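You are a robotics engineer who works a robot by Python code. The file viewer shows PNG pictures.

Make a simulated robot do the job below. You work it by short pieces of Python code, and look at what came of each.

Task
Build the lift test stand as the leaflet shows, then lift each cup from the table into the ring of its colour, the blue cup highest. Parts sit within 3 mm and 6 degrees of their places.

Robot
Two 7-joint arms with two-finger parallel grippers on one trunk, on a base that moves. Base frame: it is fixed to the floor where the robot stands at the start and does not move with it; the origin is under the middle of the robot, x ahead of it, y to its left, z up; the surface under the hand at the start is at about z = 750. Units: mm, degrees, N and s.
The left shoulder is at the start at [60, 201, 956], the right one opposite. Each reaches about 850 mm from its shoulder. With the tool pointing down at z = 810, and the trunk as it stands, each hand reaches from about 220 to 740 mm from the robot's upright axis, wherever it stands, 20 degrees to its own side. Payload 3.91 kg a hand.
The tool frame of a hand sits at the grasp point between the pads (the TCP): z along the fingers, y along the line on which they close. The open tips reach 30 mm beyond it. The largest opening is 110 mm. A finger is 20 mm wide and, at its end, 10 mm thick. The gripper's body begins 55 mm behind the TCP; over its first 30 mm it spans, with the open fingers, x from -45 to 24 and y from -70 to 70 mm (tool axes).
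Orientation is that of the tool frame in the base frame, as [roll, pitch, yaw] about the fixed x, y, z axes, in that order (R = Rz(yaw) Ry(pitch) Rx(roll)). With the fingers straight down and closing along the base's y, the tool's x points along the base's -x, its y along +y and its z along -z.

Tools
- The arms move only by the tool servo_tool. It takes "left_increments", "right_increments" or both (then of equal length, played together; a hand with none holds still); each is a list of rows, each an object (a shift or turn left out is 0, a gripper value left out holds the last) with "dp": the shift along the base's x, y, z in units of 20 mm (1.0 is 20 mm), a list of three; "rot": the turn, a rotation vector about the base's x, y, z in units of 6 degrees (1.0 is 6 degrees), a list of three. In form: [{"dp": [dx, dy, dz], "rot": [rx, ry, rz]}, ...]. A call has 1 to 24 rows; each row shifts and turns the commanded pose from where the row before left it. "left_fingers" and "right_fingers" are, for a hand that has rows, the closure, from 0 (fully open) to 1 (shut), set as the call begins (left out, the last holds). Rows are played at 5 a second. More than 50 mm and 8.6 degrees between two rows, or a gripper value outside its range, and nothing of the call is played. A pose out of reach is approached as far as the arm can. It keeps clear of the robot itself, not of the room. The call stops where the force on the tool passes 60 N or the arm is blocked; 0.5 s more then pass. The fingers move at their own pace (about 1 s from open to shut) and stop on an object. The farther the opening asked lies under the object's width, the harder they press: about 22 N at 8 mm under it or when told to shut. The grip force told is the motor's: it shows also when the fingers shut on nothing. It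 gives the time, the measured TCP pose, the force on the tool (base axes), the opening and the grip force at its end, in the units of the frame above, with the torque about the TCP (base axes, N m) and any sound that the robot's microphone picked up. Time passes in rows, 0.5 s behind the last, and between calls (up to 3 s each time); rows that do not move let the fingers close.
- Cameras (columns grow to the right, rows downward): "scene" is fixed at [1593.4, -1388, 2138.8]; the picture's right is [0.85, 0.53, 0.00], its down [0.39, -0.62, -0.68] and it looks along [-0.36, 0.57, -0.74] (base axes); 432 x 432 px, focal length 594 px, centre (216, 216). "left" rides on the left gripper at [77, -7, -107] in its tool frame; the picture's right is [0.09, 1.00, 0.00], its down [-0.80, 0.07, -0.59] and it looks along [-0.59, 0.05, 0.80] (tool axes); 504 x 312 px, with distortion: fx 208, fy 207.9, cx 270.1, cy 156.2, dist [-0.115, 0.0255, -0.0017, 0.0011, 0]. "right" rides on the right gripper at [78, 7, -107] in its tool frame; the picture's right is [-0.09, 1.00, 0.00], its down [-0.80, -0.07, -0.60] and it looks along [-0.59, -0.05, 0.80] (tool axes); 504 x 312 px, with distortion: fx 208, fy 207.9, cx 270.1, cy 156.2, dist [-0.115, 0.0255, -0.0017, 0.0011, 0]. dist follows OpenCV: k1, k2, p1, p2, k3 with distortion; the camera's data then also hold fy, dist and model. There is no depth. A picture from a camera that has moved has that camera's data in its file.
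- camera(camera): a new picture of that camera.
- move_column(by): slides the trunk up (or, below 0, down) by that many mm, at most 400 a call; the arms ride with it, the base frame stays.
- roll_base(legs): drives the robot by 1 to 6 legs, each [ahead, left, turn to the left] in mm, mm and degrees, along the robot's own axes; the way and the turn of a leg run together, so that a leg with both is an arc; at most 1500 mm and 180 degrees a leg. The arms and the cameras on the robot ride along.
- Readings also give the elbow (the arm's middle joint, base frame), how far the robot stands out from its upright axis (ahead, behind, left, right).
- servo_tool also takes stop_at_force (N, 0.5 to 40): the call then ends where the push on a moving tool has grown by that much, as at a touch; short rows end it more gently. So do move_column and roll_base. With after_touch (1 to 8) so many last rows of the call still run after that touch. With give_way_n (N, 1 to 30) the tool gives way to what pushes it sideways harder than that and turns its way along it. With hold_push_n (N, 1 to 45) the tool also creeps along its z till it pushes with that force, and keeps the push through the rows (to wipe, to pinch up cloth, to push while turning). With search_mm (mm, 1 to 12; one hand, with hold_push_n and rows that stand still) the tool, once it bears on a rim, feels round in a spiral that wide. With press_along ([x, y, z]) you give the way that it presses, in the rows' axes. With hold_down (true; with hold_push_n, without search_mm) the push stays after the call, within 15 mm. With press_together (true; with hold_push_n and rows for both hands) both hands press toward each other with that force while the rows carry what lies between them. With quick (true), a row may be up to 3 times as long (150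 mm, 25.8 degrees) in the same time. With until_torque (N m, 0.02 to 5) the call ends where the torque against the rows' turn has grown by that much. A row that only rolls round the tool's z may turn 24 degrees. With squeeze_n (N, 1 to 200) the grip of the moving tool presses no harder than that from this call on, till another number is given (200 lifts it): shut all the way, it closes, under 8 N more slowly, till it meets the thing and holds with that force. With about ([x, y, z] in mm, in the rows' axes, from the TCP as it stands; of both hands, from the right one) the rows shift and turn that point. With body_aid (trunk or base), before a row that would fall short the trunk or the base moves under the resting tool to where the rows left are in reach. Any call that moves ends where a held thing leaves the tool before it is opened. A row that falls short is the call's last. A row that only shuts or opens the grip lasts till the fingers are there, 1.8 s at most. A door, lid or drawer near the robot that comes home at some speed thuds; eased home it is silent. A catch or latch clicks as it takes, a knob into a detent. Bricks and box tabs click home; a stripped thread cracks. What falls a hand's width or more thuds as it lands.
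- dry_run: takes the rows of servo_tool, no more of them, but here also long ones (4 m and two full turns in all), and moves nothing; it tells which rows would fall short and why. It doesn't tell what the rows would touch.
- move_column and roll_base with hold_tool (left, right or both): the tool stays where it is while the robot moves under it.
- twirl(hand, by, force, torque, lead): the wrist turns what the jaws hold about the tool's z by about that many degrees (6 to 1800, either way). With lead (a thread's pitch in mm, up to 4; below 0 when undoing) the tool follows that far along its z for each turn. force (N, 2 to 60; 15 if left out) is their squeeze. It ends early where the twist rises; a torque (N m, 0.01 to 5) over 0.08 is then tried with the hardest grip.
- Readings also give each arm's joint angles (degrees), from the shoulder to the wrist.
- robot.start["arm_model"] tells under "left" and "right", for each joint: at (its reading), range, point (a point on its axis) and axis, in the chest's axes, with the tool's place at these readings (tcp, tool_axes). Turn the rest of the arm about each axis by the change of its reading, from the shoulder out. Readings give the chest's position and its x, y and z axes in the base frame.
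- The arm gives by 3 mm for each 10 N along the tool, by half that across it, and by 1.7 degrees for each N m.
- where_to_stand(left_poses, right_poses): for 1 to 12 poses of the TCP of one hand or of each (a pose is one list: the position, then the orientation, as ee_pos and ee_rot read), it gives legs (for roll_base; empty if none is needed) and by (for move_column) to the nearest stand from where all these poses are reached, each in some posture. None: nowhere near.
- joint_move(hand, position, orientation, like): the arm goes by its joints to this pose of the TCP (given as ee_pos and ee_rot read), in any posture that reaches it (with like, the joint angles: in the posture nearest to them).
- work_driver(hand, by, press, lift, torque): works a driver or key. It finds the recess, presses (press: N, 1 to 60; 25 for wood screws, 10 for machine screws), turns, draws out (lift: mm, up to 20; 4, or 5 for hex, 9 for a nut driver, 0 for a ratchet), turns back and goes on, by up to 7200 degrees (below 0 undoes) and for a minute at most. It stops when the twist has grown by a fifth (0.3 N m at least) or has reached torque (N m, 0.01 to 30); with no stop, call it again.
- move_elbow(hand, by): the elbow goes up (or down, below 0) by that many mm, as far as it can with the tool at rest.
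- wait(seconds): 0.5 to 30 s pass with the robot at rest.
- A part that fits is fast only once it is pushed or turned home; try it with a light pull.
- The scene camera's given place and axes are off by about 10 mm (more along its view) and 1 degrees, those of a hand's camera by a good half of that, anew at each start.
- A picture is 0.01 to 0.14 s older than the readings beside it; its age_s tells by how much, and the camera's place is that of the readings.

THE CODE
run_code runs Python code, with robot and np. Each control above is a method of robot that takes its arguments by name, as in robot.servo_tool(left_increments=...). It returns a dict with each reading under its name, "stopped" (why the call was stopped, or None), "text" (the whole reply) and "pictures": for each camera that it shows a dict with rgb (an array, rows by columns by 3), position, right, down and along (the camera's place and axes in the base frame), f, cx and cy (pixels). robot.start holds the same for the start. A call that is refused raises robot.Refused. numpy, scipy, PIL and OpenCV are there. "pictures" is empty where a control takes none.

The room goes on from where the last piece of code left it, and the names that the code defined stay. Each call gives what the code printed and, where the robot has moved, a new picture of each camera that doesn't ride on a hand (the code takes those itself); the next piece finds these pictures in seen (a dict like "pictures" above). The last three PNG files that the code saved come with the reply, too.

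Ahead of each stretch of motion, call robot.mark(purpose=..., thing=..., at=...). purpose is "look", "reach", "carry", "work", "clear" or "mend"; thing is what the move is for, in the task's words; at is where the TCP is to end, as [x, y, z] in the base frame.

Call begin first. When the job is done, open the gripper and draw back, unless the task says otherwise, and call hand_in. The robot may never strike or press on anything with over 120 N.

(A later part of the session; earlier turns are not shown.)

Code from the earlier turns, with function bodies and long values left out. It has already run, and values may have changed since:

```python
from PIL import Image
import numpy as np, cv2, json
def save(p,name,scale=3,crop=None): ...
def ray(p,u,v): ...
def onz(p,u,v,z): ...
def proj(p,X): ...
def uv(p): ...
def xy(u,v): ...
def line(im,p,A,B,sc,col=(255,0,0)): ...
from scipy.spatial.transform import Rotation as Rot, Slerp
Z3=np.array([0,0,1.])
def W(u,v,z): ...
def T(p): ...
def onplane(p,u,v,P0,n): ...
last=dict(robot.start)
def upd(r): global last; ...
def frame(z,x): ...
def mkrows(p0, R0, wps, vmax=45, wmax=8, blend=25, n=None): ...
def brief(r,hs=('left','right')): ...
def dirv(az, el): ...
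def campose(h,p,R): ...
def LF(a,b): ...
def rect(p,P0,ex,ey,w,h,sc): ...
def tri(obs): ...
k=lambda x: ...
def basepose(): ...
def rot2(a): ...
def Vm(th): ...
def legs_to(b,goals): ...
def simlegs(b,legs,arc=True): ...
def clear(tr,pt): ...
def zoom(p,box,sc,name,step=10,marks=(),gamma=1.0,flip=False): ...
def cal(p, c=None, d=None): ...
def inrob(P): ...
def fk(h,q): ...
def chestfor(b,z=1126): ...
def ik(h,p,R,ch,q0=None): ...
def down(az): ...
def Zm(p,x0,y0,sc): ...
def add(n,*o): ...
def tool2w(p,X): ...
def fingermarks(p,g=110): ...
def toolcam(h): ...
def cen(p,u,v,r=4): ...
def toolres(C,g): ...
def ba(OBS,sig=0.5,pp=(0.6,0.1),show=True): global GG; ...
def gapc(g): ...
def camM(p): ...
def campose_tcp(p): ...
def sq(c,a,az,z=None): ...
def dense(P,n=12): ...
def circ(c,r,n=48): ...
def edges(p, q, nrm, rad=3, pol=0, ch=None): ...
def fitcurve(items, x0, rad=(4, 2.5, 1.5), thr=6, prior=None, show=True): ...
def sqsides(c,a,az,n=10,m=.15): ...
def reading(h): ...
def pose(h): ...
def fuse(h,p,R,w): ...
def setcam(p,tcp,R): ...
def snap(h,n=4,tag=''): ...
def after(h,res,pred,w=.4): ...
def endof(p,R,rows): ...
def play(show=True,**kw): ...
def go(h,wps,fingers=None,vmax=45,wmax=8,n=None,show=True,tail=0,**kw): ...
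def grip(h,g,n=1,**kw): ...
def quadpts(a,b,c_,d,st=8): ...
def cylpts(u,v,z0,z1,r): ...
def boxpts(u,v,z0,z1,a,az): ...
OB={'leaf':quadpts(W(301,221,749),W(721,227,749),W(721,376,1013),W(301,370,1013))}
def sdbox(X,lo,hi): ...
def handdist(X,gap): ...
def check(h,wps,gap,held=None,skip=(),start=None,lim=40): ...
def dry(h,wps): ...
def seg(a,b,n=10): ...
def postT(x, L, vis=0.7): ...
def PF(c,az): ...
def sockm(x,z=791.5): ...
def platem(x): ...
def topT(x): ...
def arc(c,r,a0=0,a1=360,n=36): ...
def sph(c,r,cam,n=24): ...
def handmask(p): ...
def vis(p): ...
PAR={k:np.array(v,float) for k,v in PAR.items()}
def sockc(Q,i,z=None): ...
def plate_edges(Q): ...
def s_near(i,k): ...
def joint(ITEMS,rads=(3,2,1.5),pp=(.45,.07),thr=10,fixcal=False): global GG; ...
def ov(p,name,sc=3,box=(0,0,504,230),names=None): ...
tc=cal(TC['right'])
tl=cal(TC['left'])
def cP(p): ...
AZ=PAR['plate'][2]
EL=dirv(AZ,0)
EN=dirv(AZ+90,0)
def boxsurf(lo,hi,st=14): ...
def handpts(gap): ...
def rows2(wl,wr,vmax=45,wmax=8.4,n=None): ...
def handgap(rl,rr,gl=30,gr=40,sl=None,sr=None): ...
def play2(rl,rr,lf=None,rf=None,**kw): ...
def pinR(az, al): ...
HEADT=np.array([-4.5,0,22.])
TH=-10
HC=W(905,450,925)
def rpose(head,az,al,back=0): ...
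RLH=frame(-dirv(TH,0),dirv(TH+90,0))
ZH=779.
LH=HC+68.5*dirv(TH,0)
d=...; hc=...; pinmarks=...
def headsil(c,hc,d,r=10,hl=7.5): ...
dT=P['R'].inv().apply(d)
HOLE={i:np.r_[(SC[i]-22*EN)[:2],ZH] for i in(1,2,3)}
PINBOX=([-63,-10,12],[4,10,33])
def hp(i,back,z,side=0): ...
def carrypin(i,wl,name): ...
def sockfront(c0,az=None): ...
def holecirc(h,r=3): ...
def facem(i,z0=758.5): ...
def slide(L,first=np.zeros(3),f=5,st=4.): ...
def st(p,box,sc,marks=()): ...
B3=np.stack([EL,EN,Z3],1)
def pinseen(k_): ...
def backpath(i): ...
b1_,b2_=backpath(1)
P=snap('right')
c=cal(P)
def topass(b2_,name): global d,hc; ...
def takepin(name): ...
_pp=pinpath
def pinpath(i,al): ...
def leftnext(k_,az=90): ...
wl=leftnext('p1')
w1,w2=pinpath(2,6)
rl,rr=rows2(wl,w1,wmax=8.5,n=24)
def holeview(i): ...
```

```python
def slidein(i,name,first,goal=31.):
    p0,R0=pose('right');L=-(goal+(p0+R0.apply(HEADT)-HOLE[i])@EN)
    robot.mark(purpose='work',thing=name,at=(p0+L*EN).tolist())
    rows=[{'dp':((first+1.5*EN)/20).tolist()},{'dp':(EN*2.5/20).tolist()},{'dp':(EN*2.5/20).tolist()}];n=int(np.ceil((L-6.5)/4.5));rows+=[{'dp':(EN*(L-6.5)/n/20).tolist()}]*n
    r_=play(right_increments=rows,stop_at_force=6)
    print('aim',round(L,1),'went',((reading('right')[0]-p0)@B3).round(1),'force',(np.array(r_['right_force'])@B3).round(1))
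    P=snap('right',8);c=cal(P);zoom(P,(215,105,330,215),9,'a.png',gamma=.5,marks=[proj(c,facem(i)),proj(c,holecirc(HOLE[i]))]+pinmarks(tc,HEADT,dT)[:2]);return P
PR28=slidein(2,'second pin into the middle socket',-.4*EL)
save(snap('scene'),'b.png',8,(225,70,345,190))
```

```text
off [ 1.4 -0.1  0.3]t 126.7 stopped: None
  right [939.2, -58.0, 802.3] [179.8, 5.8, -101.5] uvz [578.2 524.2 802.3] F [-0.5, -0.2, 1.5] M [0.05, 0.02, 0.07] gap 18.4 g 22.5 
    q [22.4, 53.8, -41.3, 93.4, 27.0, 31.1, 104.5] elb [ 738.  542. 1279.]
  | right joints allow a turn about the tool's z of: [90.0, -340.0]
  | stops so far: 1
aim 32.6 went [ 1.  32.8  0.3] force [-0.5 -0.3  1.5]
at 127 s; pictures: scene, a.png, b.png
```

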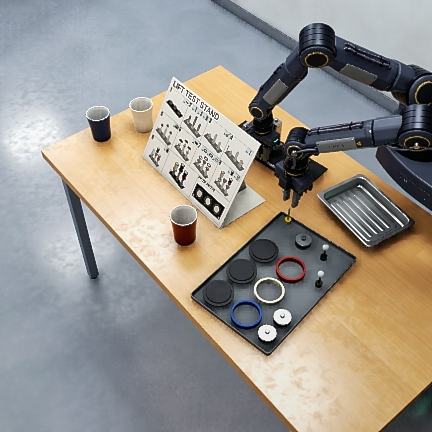

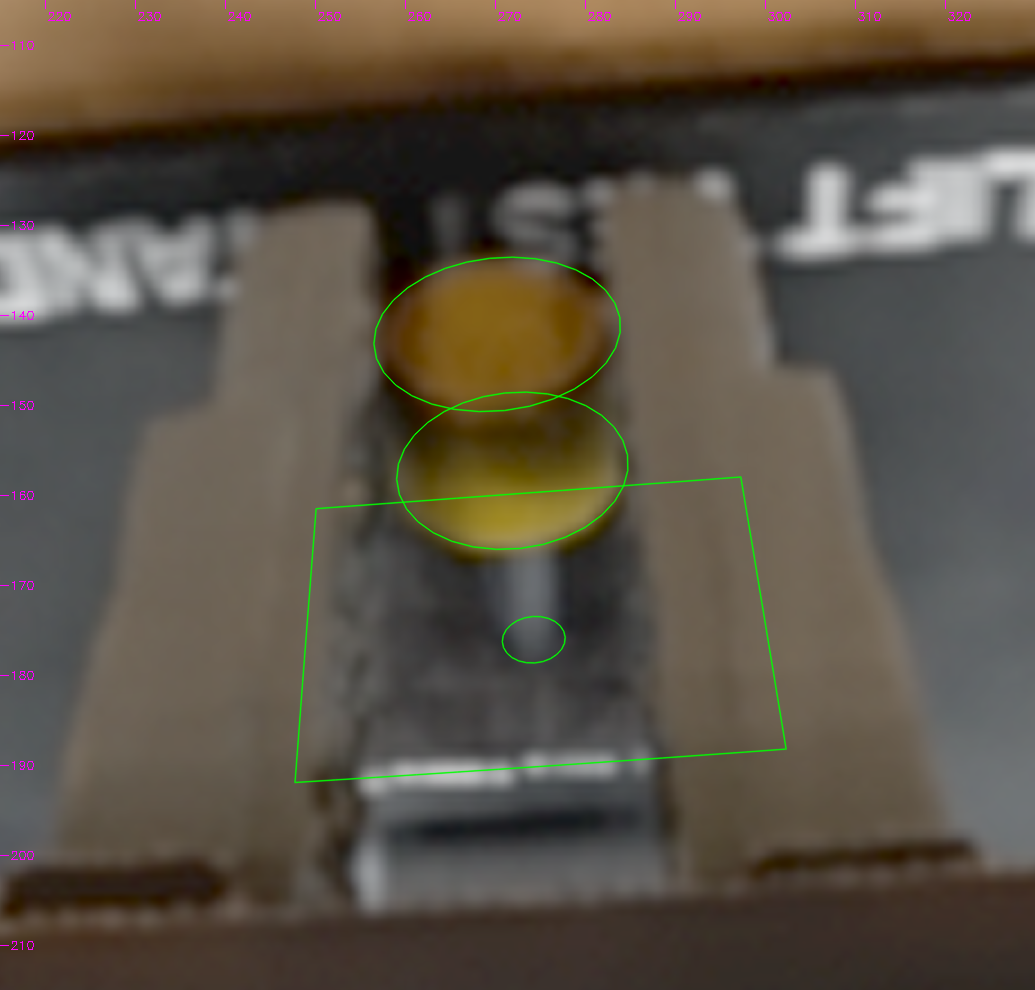

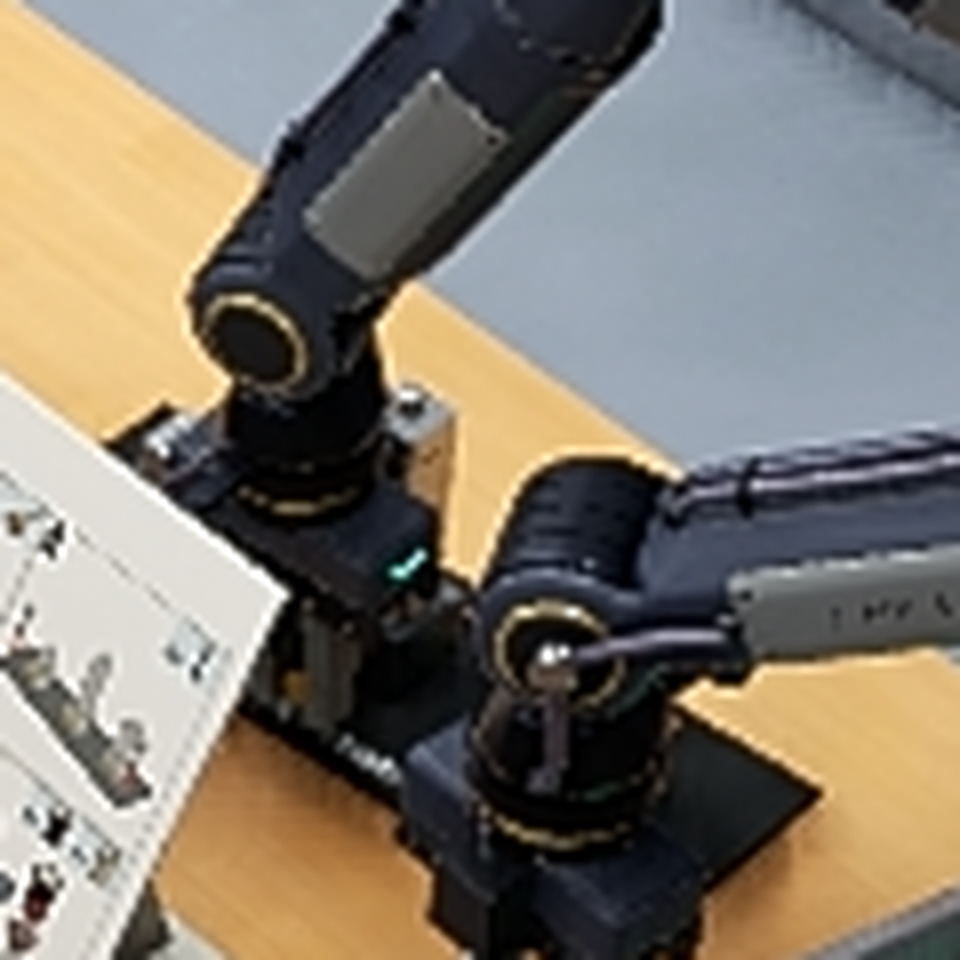

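```python
PL13,x=pinseen('p1')
def cpose(i,back,al,z=777.):
    R=pinR(AZ+90,al);return hp(i,back,z)-R.apply([-10,0,30]),R
def pushhome(i,name):
    a=pose('right');b=cpose(i,12,17);check('right',[b],3,lim=25)
    robot.mark(purpose='work',thing=name,at=b[0].tolist())
    rows=[{'dp':[0,0,0]}]*2+mkrows(*a,[b],4.5,1.2)
    r_=play(right_increments=rows,right_fingers=gapc(4),stop_at_force=6)
    p,R=reading('right');print('corner',((p+R.apply([-10,0,30])-HOLE[i])@B3).round(1),'force',(np.array(r_['right_force'])@B3).round(1))
    P=snap('right',8);c=cal(P);zoom(P,(205,105,340,215),9,'a.png',gamma=.5,marks=[proj(c,facem(i))]+pinmarks(c,HOLE[i]-7.5*EN,EN)[:2]);return P
wb=[cpose(2,43,12)];check('right',wb,28,lim=25)
robot.mark(purpose='clear',thing='second pin',at=wb[0][0].tolist())
rl=mkrows(*pose('left'),[(W(x[0],x[1],826),down(90))],25);r_=play2(rl,[{'dp':[0,0,0]}]*len(rl),lf=18,rf=29)
assert r_['right_finger_gap']>26
rr=mkrows(*pose('right'),wb,12,3);r_=play2([{'dp':[0,0,0]}]*len(rr),rr,lf=0)
assert not r_['stopped']
PL14=snap('left');del OB['p1'];zoom(PL14,(220,60,320,170),7,'b.png',gamma=.7,marks=pinmarks(tl,np.array([0,0,66.5]),-Z3))
P=snap('right');c=cal(P);zoom(P,(205,105,340,215),9,'c.png',gamma=.5,marks=[proj(c,facem(2))]+pinmarks(c,HOLE[2]-29*EN,EN)[:2])
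```

```text
fit [831.49 407.92   9.99] n [22] med 0.19
clearance {('post2', 'body'): (6, [577.0, 524.0, 802.0])}
  off [-1.3 -0.1 -0.1]  off [ 0.8 -0.1  0.4]t 127.9 stopped: None
  left [1138.4, -251.8, 825.9] [-180.0, -0.1, 70.7] uvz [830.3 407.4 825.9] F [-0.7, -0.2, -0.1] M [0.01, 0.01, -0.02] gap 17.8 g 0.1 
    q [-46.3, 96.0, 2.1, 37.2, -17.8, 62.7, 57.0] elb [1067.  559. 1176.]
  right [939.0, -58.0, 802.2] [179.9, 5.9, -101.6] uvz [578.  524.1 802.2] F [0.0, 0.7, 0.2] M [0.0, -0.03, -0.01] gap 29.5 g 0.1 
    q [22.5, 53.9, -41.3, 93.2, 26.9, 31.3, 104.6] elb [ 738.  543. 1279.]
  | left joints allow a turn about the tool's z of: [240.0, -120.0]
  | right joints allow a turn about the tool's z of: [90.0, -340.0]
  | stops so far: 1
  off [-1.5 -0.1  0. ]  off [0.1 1.5 1.1]t 129.0 stopped: None
  left [1137.9, -251.8, 826.0] [179.9, -0.2, 70.7] uvz [829.9 407.2 826. ] F [0.0, -0.3, 0.3] M [0.0, 0.0, -0.02] gap 4.8 g 21.8 
    q [-46.3, 96.2, 2.2, 36.8, -17.7, 63.1, 57.0] elb [1064.  558. 1174.]
  right [933.9, -77.3, 805.4] [-179.7, 11.9, -101.6] uvz [579.6 504.2 805.4] F [-1.3, 0.8, 0.1] M [-0.02, 0.02, -0.03] gap 29.5 g 0.1 
    q [16.9, 59.5, -46.8, 86.8, 24.1, 39.8, 112.8] elb [ 766.  514. 1259.]
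  | left joints allow a turn about the tool's z of: [240.0, -120.0]
  | right joints allow a turn about the tool's z of: [80.0, -340.0]
  | stops so far: 1
at 129 s; pictures: scene, b.png, c.png
```

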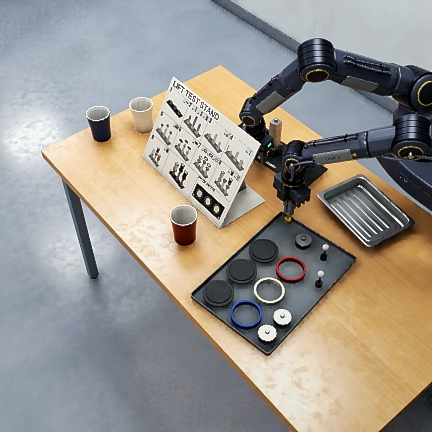

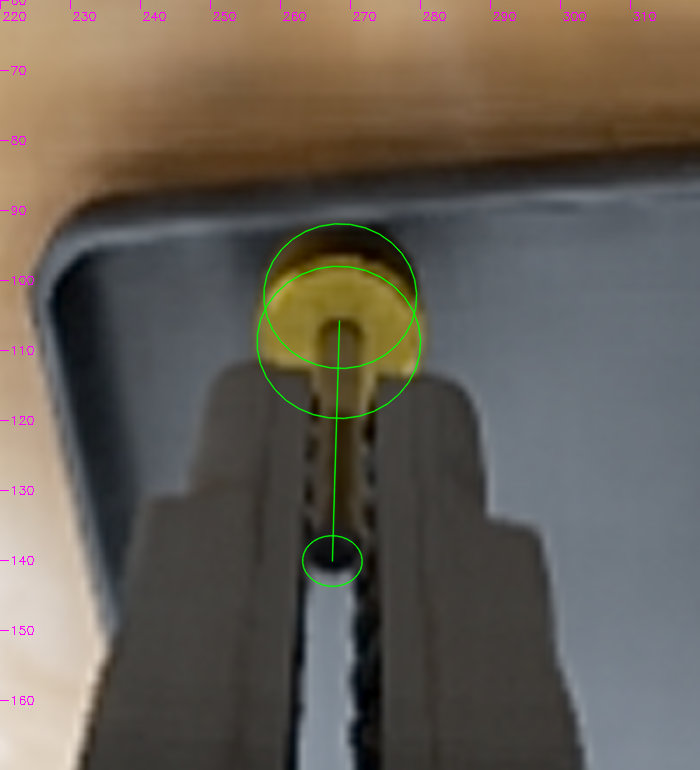

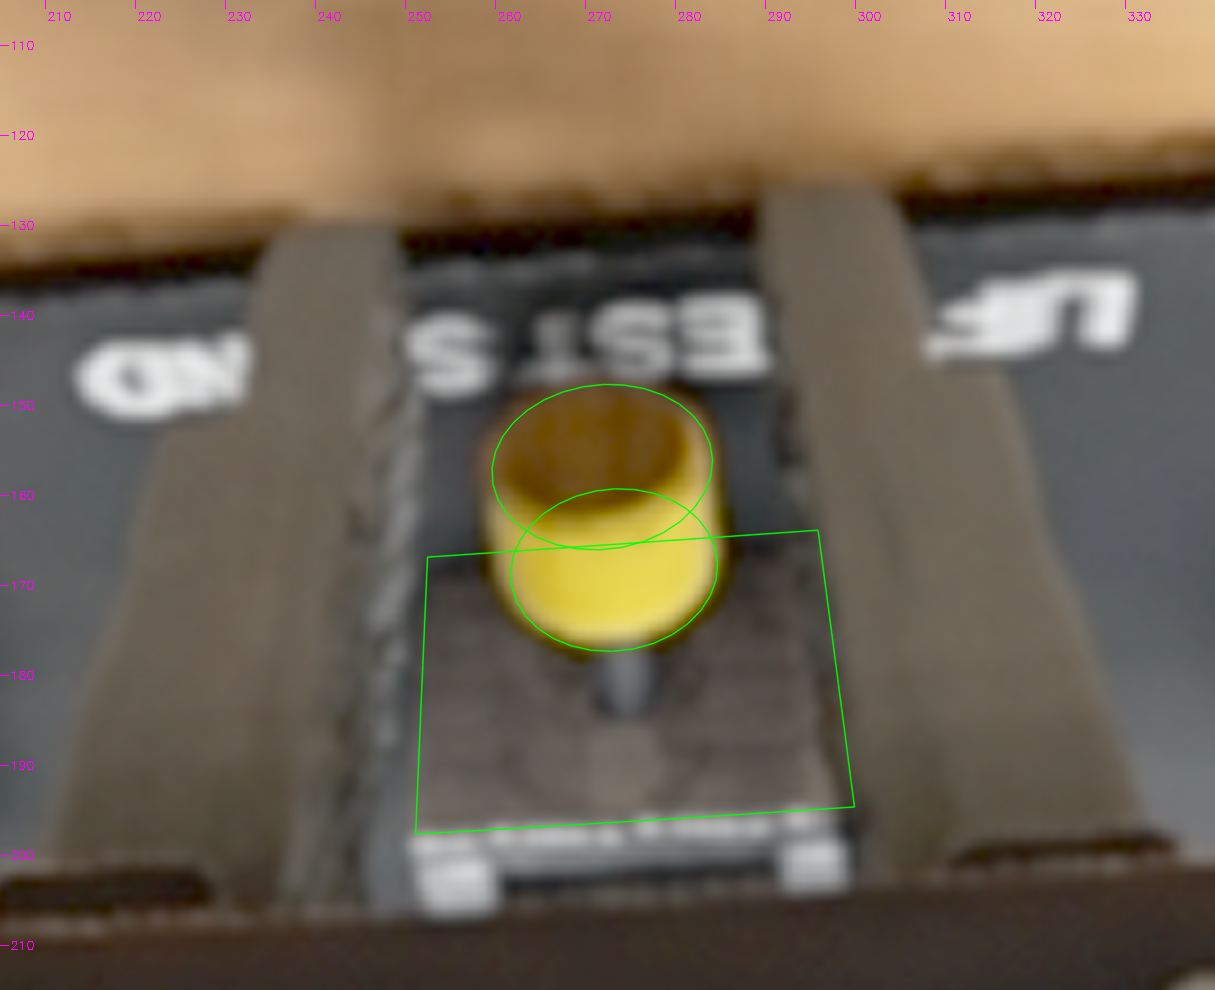

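```python
PR29=pushhome(2,'second pin, pushed home')
```

```text
clearance {('post2', 'body'): (11, [576.0, 531.0, 803.0]), ('s2', 'fing'): (12, [576.0, 531.0, 803.0]), ('post2', 'fing'): (23, [576.0, 531.0, 803.0])}
  off [-1.1 -5.   1.2]t 132.4 stopped: stopped in row 10 (right hand): the force on the tool changed by as much as was asked; the commanded pose now lies on the row's line, as far along as the tool got
  right [938.3, -55.7, 804.0] [-179.8, 16.5, -101.3] uvz [576.5 526.1 804. ] F [-1.2, -1.8, -0.7] M [-0.05, 0.02, 0.03] gap 4.9 g 0.1 
    q [16.3, 60.9, -49.3, 87.7, 22.2, 41.0, 113.6] elb [ 769.  511. 1252.]
  | right joints allow a turn about the tool's z of: [80.0, -340.0]
  | stops so far: 1
  | stopped in row 10 (right hand): the force on the tool changed by as much as was asked; the commanded pose now lies on the row's line, as far along as the tool got
corner [ -0.  -17.4  -0.9] force [-0.8 -2.  -0.7]
at 132 s; pictures: scene, a.png
```

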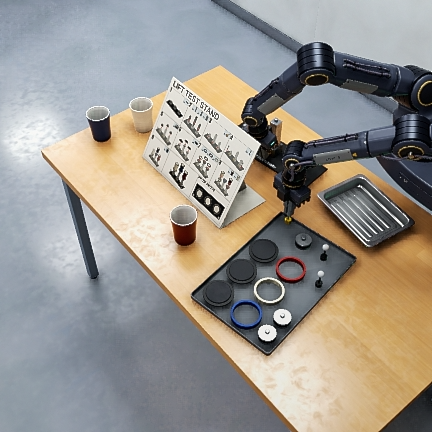

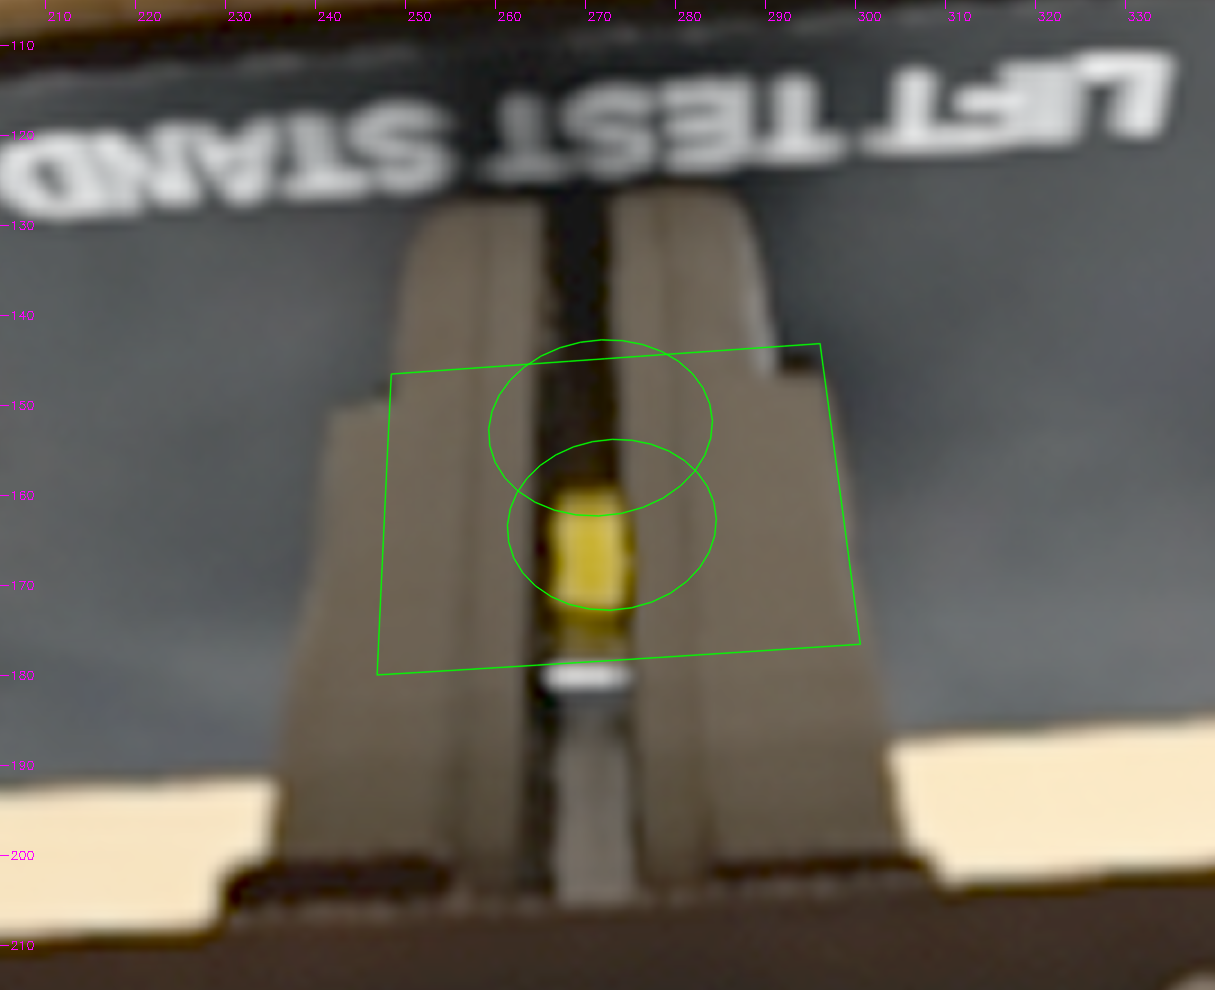

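```python
OB['pin2']=cylpts(*T(HOLE[2]-8*EN)[:2],769,789,9)
def check(h,wps,gap,held=None,skip=(),start=None,lim=40,need=None):
    p,R=start or pose(h);rows=mkrows(p,R,wps,15,4);best={}
    for r_ in [{}]+rows:
        p,R=endof(p,R,[r_])
        for k_,X in OB.items():
            if k_ in skip: continue
            Xt=R.inv().apply(X-p);d=handdist(Xt,gap)
            if held is not None: d['held']=sdbox(Xt,*held)
            for a,v in d.items():
                if v.min()<best.get((k_,a),(1e9,))[0]: best[(k_,a)]=(round(float(v.min())),T(p).round().tolist())
    print('clearance',{k_:v for k_,v in sorted(best.items(),key=lambda t:t[1][0]) if v[0]<lim})
    if need is not None: assert min(v[0] for v in best.values())>=need,'too close'
    return best
b1_=[rpose(hp(2,46,803),AZ+90,11),rpose(hp(2,56,835),-235,7),rpose(hp(2,58,880,5),-208,6),rpose(hp(2,58,935,15),-195,6)]
b2_=[rpose(W(740,490,990),TH-110,6),rpose(W(860,465,995),TH-40,6),rpose(HC,TH,6,back=65)]
check('right',b1_+b2_,20,lim=30)
p0,R0=pose('left');Rm=Slerp([0,1],Rot.concatenate([R0,RLH]))
wl=[(p0+[0,0,60],R0),(W(900,425,925),Rm(.45)),(LH,RLH)];check('left',wl,6,held=([-10,-10,10],[10,10,76]),lim=30)
rl,rr=rows2(wl,b1_);print(len(rl),handgap(rl,rr,6,32))
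rr2=mkrows(*b1_[-1],b2_,45,8.5);print(len(rr2),handgap([{}]*len(rr2),rr2,6,32,sl=(LH,RLH),sr=b1_[-1]))
```

```text
clearance {('pin2', 'fing'): (5, [576.0, 526.0, 804.0]), ('post2', 'body'): (15, [576.0, 526.0, 804.0]), ('s2', 'fing'): (17, [576.0, 526.0, 804.0]), ('post2', 'fing'): (28, [576.0, 526.0, 804.0]), ('leaf', 'wrist'): (29, [576.0, 526.0, 804.0])}
clearance {}
14 [109, 109, 129, 151, 176, 193, 201, 204, 208, 215, 223, 235, 246, 251]
24 [245, 235, 229, 225, 224, 217, 203, 191, 182, 175, 166, 154, 141, 127, 114, 103, 92, 83, 77, 72, 68, 63, 59, 58]
at 132 s; pictures: none, as the robot has not moved
```

```python
t=robot.dry_run(left_increments=rl,right_increments=rr)['text'];print(t);assert t.startswith('every')
robot.mark(purpose='carry',thing='third pin',at=LH.tolist())
r_=play2(rl,rr);assert not r_['stopped']
P=snap('right');PR30=P;c=cal(P);zoom(P,(190,60,320,160),9,'a.png',gamma=.6,marks=pinmarks(c,HOLE[2]-8*EN,EN)[:2]+[proj(c,facem(2))])
assert dry('right',b2_)
robot.mark(purpose='reach',thing="third pin's head",at=b2_[-1][0].tolist())
r_=go('right',b2_,fingers=gapc(32),wmax=8.5,n=24);assert not r_['stopped']
P=snap('right');lp,lR=pose('left');hc=lp+lR.apply([0,0,66.5]);d=lR.apply([0,0,-1]);c=cal(P)
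xh=fitcurve([(P,c,lambda x:headsil(c,np.array([x[0],x[1],hc[2]]),d,9.3,7.4),1,(.5,.5,-1))],hc[:2],rad=(3,2,1.5));print(xh-hc[:2]);assert np.linalg.norm(xh-hc[:2])<3.5;hc=np.r_[xh,hc[2]]
PL15,PR31=takepin('third pin')
```

```text
every row is in reach
  off [ 1.2 -1.3  0.4]  off [0.5 2.5 1.3]t 136.2 stopped: None
  left [1283.9, -271.2, 925.4] [-90.1, -0.1, 60.5] uvz [974.  437.3 925.4] F [-0.7, -1.1, -0.2] M [-0.02, -0.03, -0.04] gap 4.8 g 22.1 
    q [36.9, 106.3, 62.6, 91.3, -17.1, 35.3, -13.4] elb [1458.  532.  969.]
  right [954.8, -82.1, 957.7] [179.6, 6.3, -34.5] uvz [600.9 506.6 957.7] F [-0.4, 0.2, -0.3] M [0.02, 0.01, -0.01] gap 4.9 g 0.0 
    q [9.0, 27.7, -41.3, 103.1, -2.7, 37.5, 63.0] elb [ 779.  639. 1393.]
  | left joints allow a turn about the tool's z of: [170.0, -240.0]
  | right joints allow a turn about the tool's z of: [160.0, -270.0]
  | stops so far: 1
dry: every row is in reach
  off [ 0.  -0.4  1.2]t 141.5 stopped: None
  right [1211.2, -230.1, 1012.3] [179.9, 6.2, 150.8] uvz [ 891.8  452.  1012.3] F [0.1, -0.3, 0.2] M [-0.01, 0.0, -0.04] gap 32.0 g 0.1 
    q [-0.1, 19.7, 0.1, 115.3, -19.7, 45.8, -66.5] elb [ 795.  681. 1426.]
  | right joints allow a turn about the tool's z of: [310.0, -140.0]
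  | stops so far: 1
fit [1226.46 -237.28] n [34] med 0.19
[1.14722073 0.54299448]
fit [-4.74  0.09] n [30] med 0.12
21.721571225910544
  off [-0.4 -0.   0.6]t 144.3 stopped: None
  right [1220.5, -234.0, 946.9] [179.8, 6.3, 150.7] uvz [901.9 451.4 946.9] F [1.3, 0.4, 1.2] M [0.01, -0.02, 0.03] gap 18.7 g 22.0 
    q [0.3, 29.5, -2.1, 117.5, -23.4, 33.7, -63.1] elb [ 802.  625. 1402.]
  | right joints allow a turn about the tool's z of: [310.0, -140.0]
  | stops so far: 1
at 145 s; pictures: scene, a.png, c.png
```

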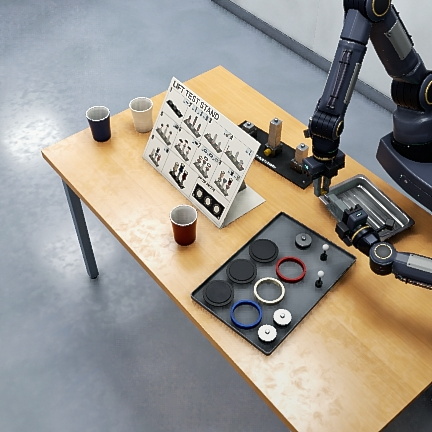

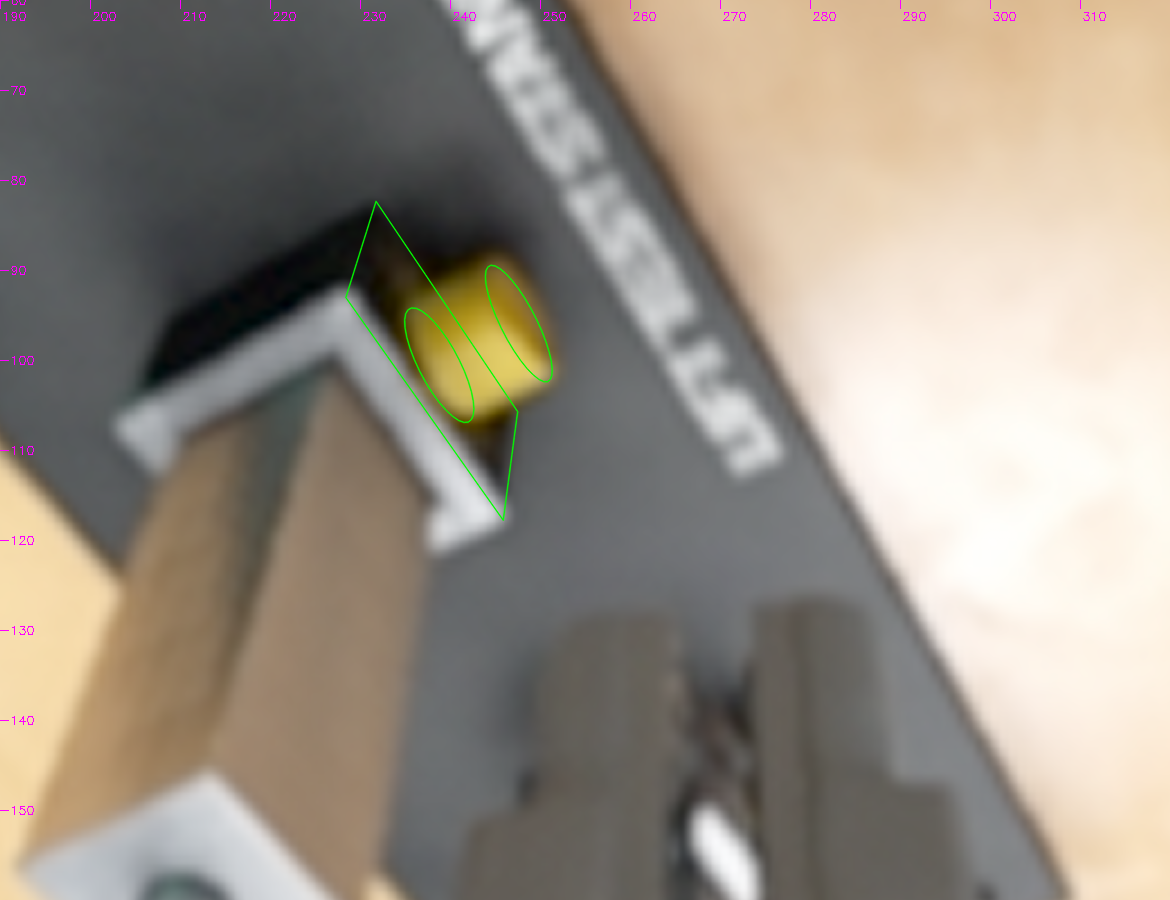

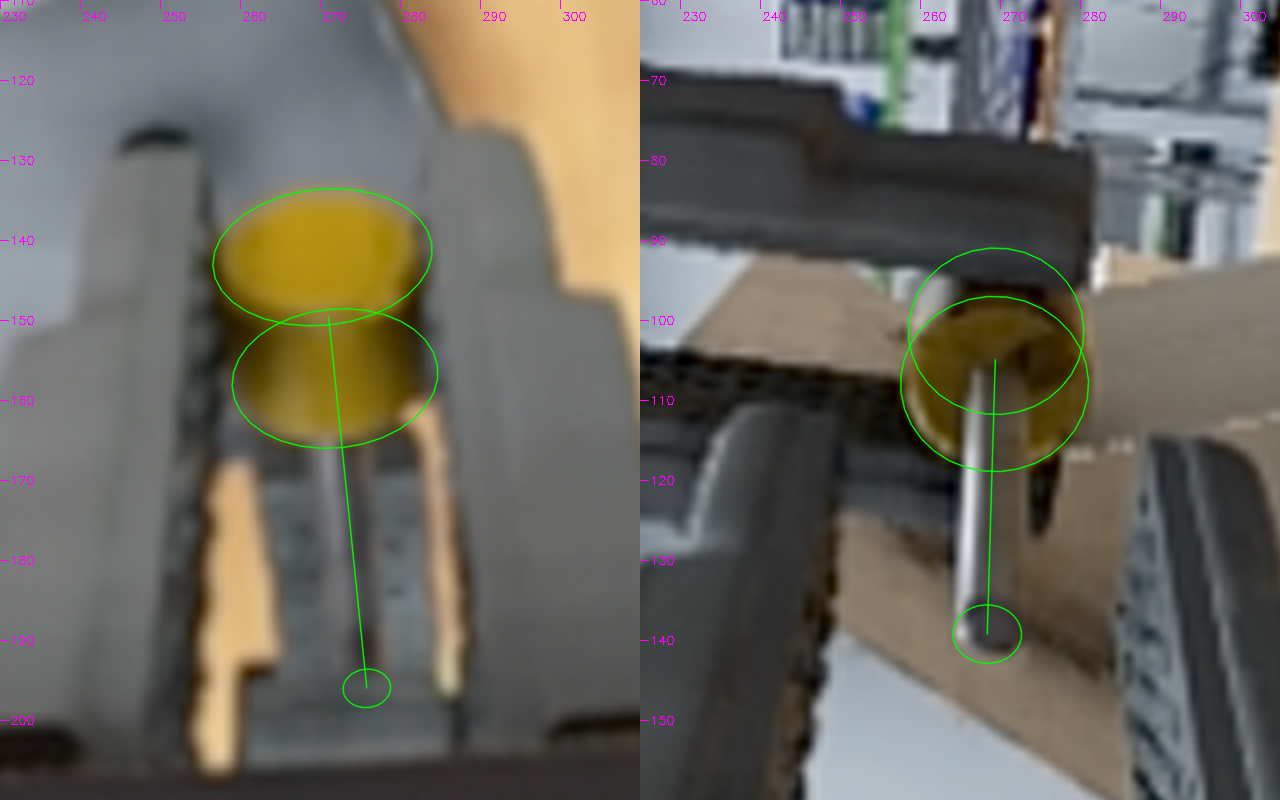

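```python
p0,R0=pose('left');Rm=Slerp([0,1],Rot.concatenate([R0,down(90)]))
wl=[(p0+50*dirv(TH,0),R0),(W(1150,420,960),Rm(.45)),(W(1290,430,1050),down(90))];check('left',wl,26,need=20)
def pinpath(i,al):
    w=[rpose(HC-24*dirv(TH,0),TH-2,6),rpose(W(855,465,940),TH-50,6),rpose(W(790,490,935),TH-120,al),rpose(hp(i,72,900,15),-190,al)]
    return w,[rpose(hp(i,76,845,5),-215,al),rpose(hp(i,68,803),-240,al),rpose(hp(i,63.5,ZH+2.2),AZ+90,al)]
w1,w2=pinpath(3,6);check('right',w1+w2,19,held=PINBOX,need=3)
carrypin(3,wl,'third pin')
PR32=holeview(3)
```

```text
clearance {}
clearance {('s3', 'held'): (4, [696.0, 507.0, 804.0]), ('post3', 'held'): (13, [695.0, 508.0, 803.0]), ('post3', 'body'): (39, [696.0, 507.0, 804.0])}
hands 63
every row is in reach
  off [-0.3 -1.1  0.7]  off [ 0.1 -0.1 -1.1]t 150.4 stopped: None
  left [1579.3, -383.9, 1050.7] [179.9, -0.1, 70.5] uvz [1290.1  428.8 1050.7] F [-0.6, -0.2, -0.1] M [0.04, 0.03, 0.03] gap 25.7 g 0.1 
    q [18.9, 25.2, 35.9, 107.8, -38.6, 63.3, 36.5] elb [1457.  655. 1399.]
  right [1064.8, -120.6, 920.3] [-179.7, 5.9, -29.4] uvz [717.4 506.8 920.3] F [0.1, -0.3, -0.7] M [0.0, -0.01, 0.01] gap 18.7 g 22.3 
    q [-13.7, 35.9, -52.9, 118.4, 11.8, 25.6, 59.9] elb [ 854.  601. 1399.]
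  | left joints allow a turn about the tool's z of: [230.0, -150.0]
  | right joints allow a turn about the tool's z of: [160.0, -290.0]
  | stops so far: 1
clearance {('s3', 'held'): (4, [696.0, 507.0, 804.0]), ('post3', 'held'): (13, [695.0, 508.0, 803.0]), ('post3', 'body'): (39, [696.0, 507.0, 804.0])}
dry: every row is in reach
  off [-0.6  0.8 -0.3]t 153.0 stopped: None
  right [1043.8, -111.7, 802.3] [180.0, 6.1, -101.5] uvz [694.6 508.2 802.3] F [0.2, 0.0, 0.9] M [-0.01, 0.01, 0.02] gap 18.7 g 21.8 
    q [1.4, 58.9, -48.9, 107.2, 46.2, 26.9, 101.0] elb [ 837.  504. 1288.]
  | right joints allow a turn about the tool's z of: [90.0, -360.0]
  | stops so far: 1
hole px [[276.2 198. ]] tip-hole [-0.3 -6.1  2.1]
at 153 s; pictures: scene, b.png, a.png
```

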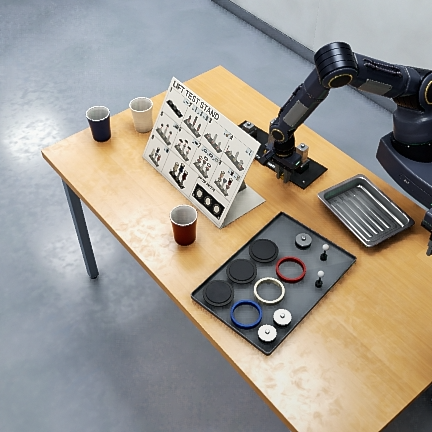

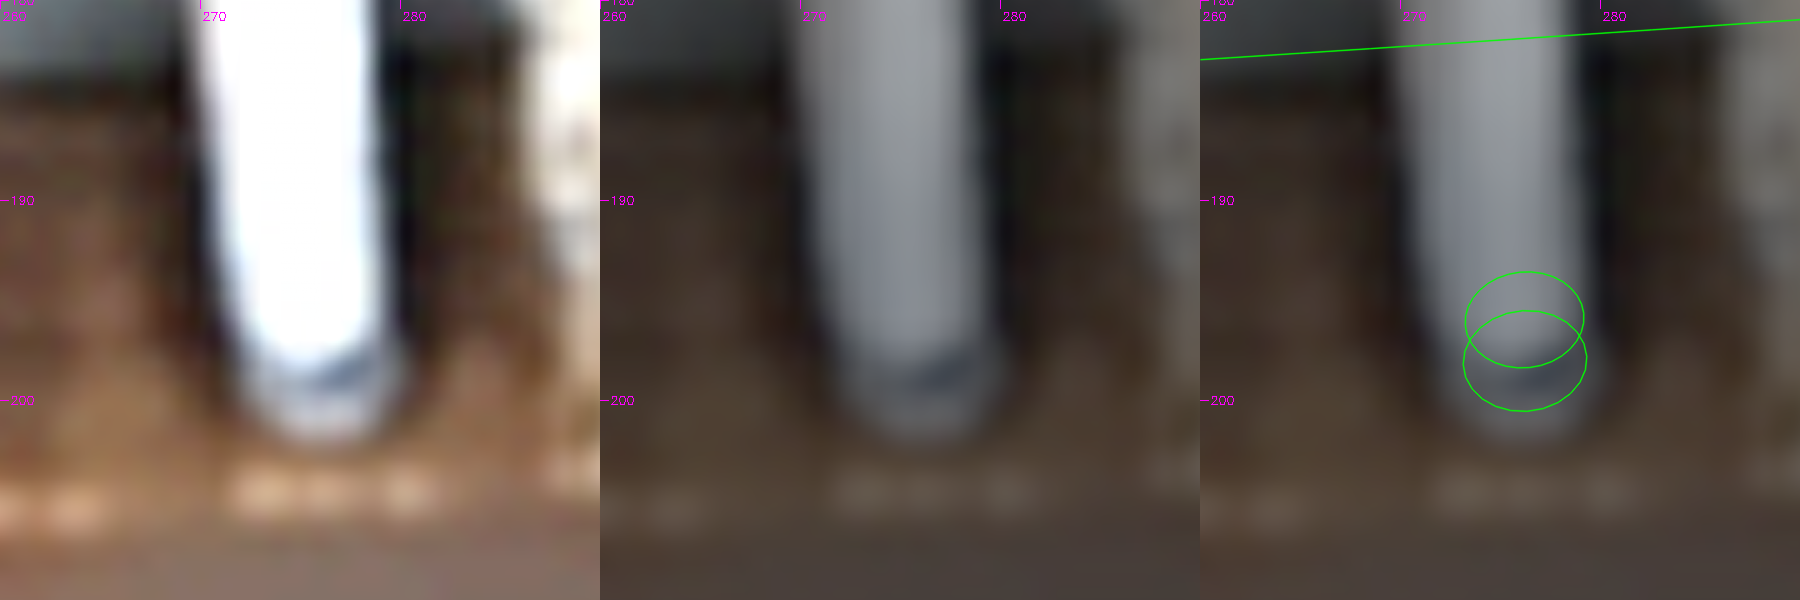

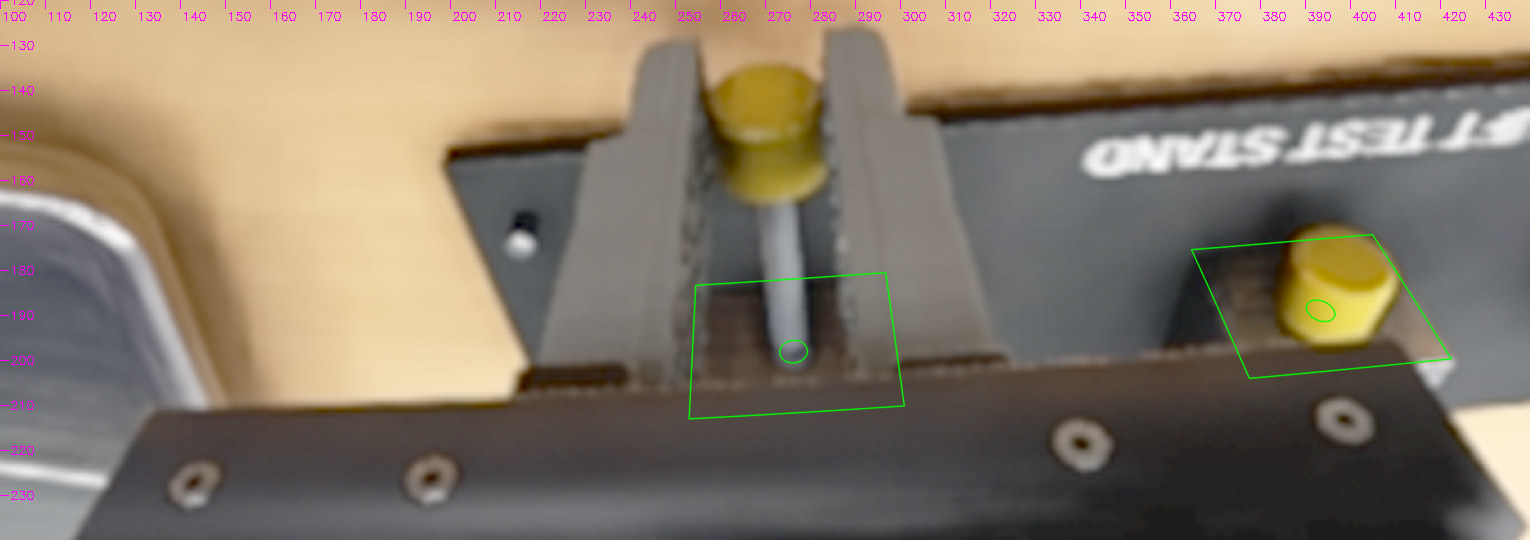

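```python
PR33=slidein(3,'third pin into the right socket',-.5*EL+.3*Z3)
assert not last['stopped']
wb=[cpose(3,43,12)]
robot.mark(purpose='clear',thing='third pin',at=wb[0][0].tolist())
r_=grip('right',29,show=False);assert r_['right_finger_gap']>26
r_=go('right',wb,vmax=12,wmax=3);assert not r_['stopped']
P=snap('right');c=cal(P);zoom(P,(205,105,340,215),9,'c.png',gamma=.5,marks=[proj(c,facem(3))]+pinmarks(c,HOLE[3]-29*EN,EN)[:2])
PR34=pushhome(3,'third pin, pushed home')
```

```text
off [ -4.9 -26.6  -0.2]t 154.6 stopped: stopped in row 6 (right hand): the force on the tool changed by as much as was asked; the commanded pose now lies on the row's line, as far along as the tool got
  right [1045.3, -107.1, 802.5] [-180.0, 6.0, -101.3] uvz [694.5 513.  802.5] F [0.0, -1.0, -0.6] M [-0.06, -0.01, 0.01] gap 18.7 g 22.0 
    q [2.3, 58.0, -48.3, 108.4, 46.5, 25.7, 99.4] elb [ 830.  508. 1291.]
  | right joints allow a turn about the tool's z of: [90.0, -360.0]
  | stops so far: 1
  | stopped in row 6 (right hand): the force on the tool changed by as much as was asked; the commanded pose now lies on the row's line, as far along as the tool got
aim 32.6 went [-0.1  5.6  0.1] force [ 0.2 -1.  -0.6]
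Traceback (most recent call last):
  File "code64", line 3, in <module>
    assert not last['stopped']
           ^^^^^^^^^^^^^^^^^^^
AssertionError
at 155 s; pictures: scene, a.png
```

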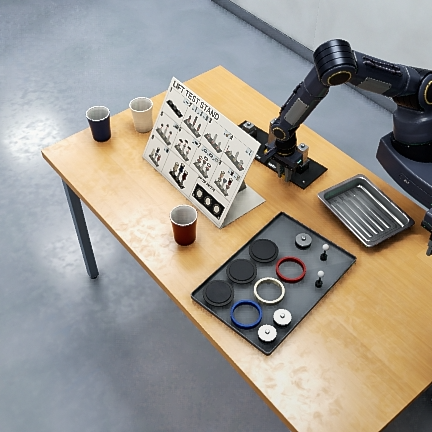

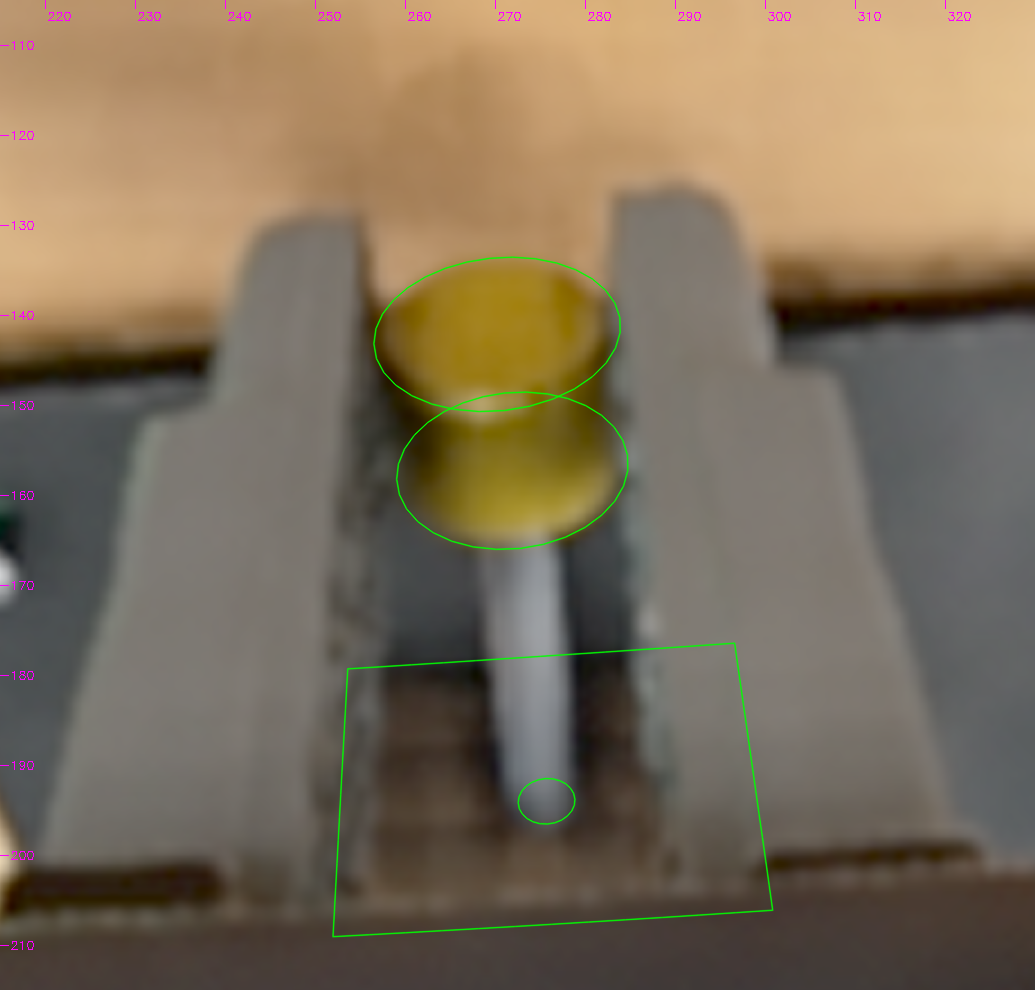

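```python
PR33=holeview(3)
print(np.array(last['right_force'])@B3,np.array(last['right_moment'])@B3)
```

```text
hole px [[275.7 194. ]] tip-hole [-0.4 -0.1  2.4]
[ 0.19676847 -0.98044998 -0.6       ] [-0.05685931 -0.02161061  0.01      ]
at 155 s; pictures: b.png, a.png
```

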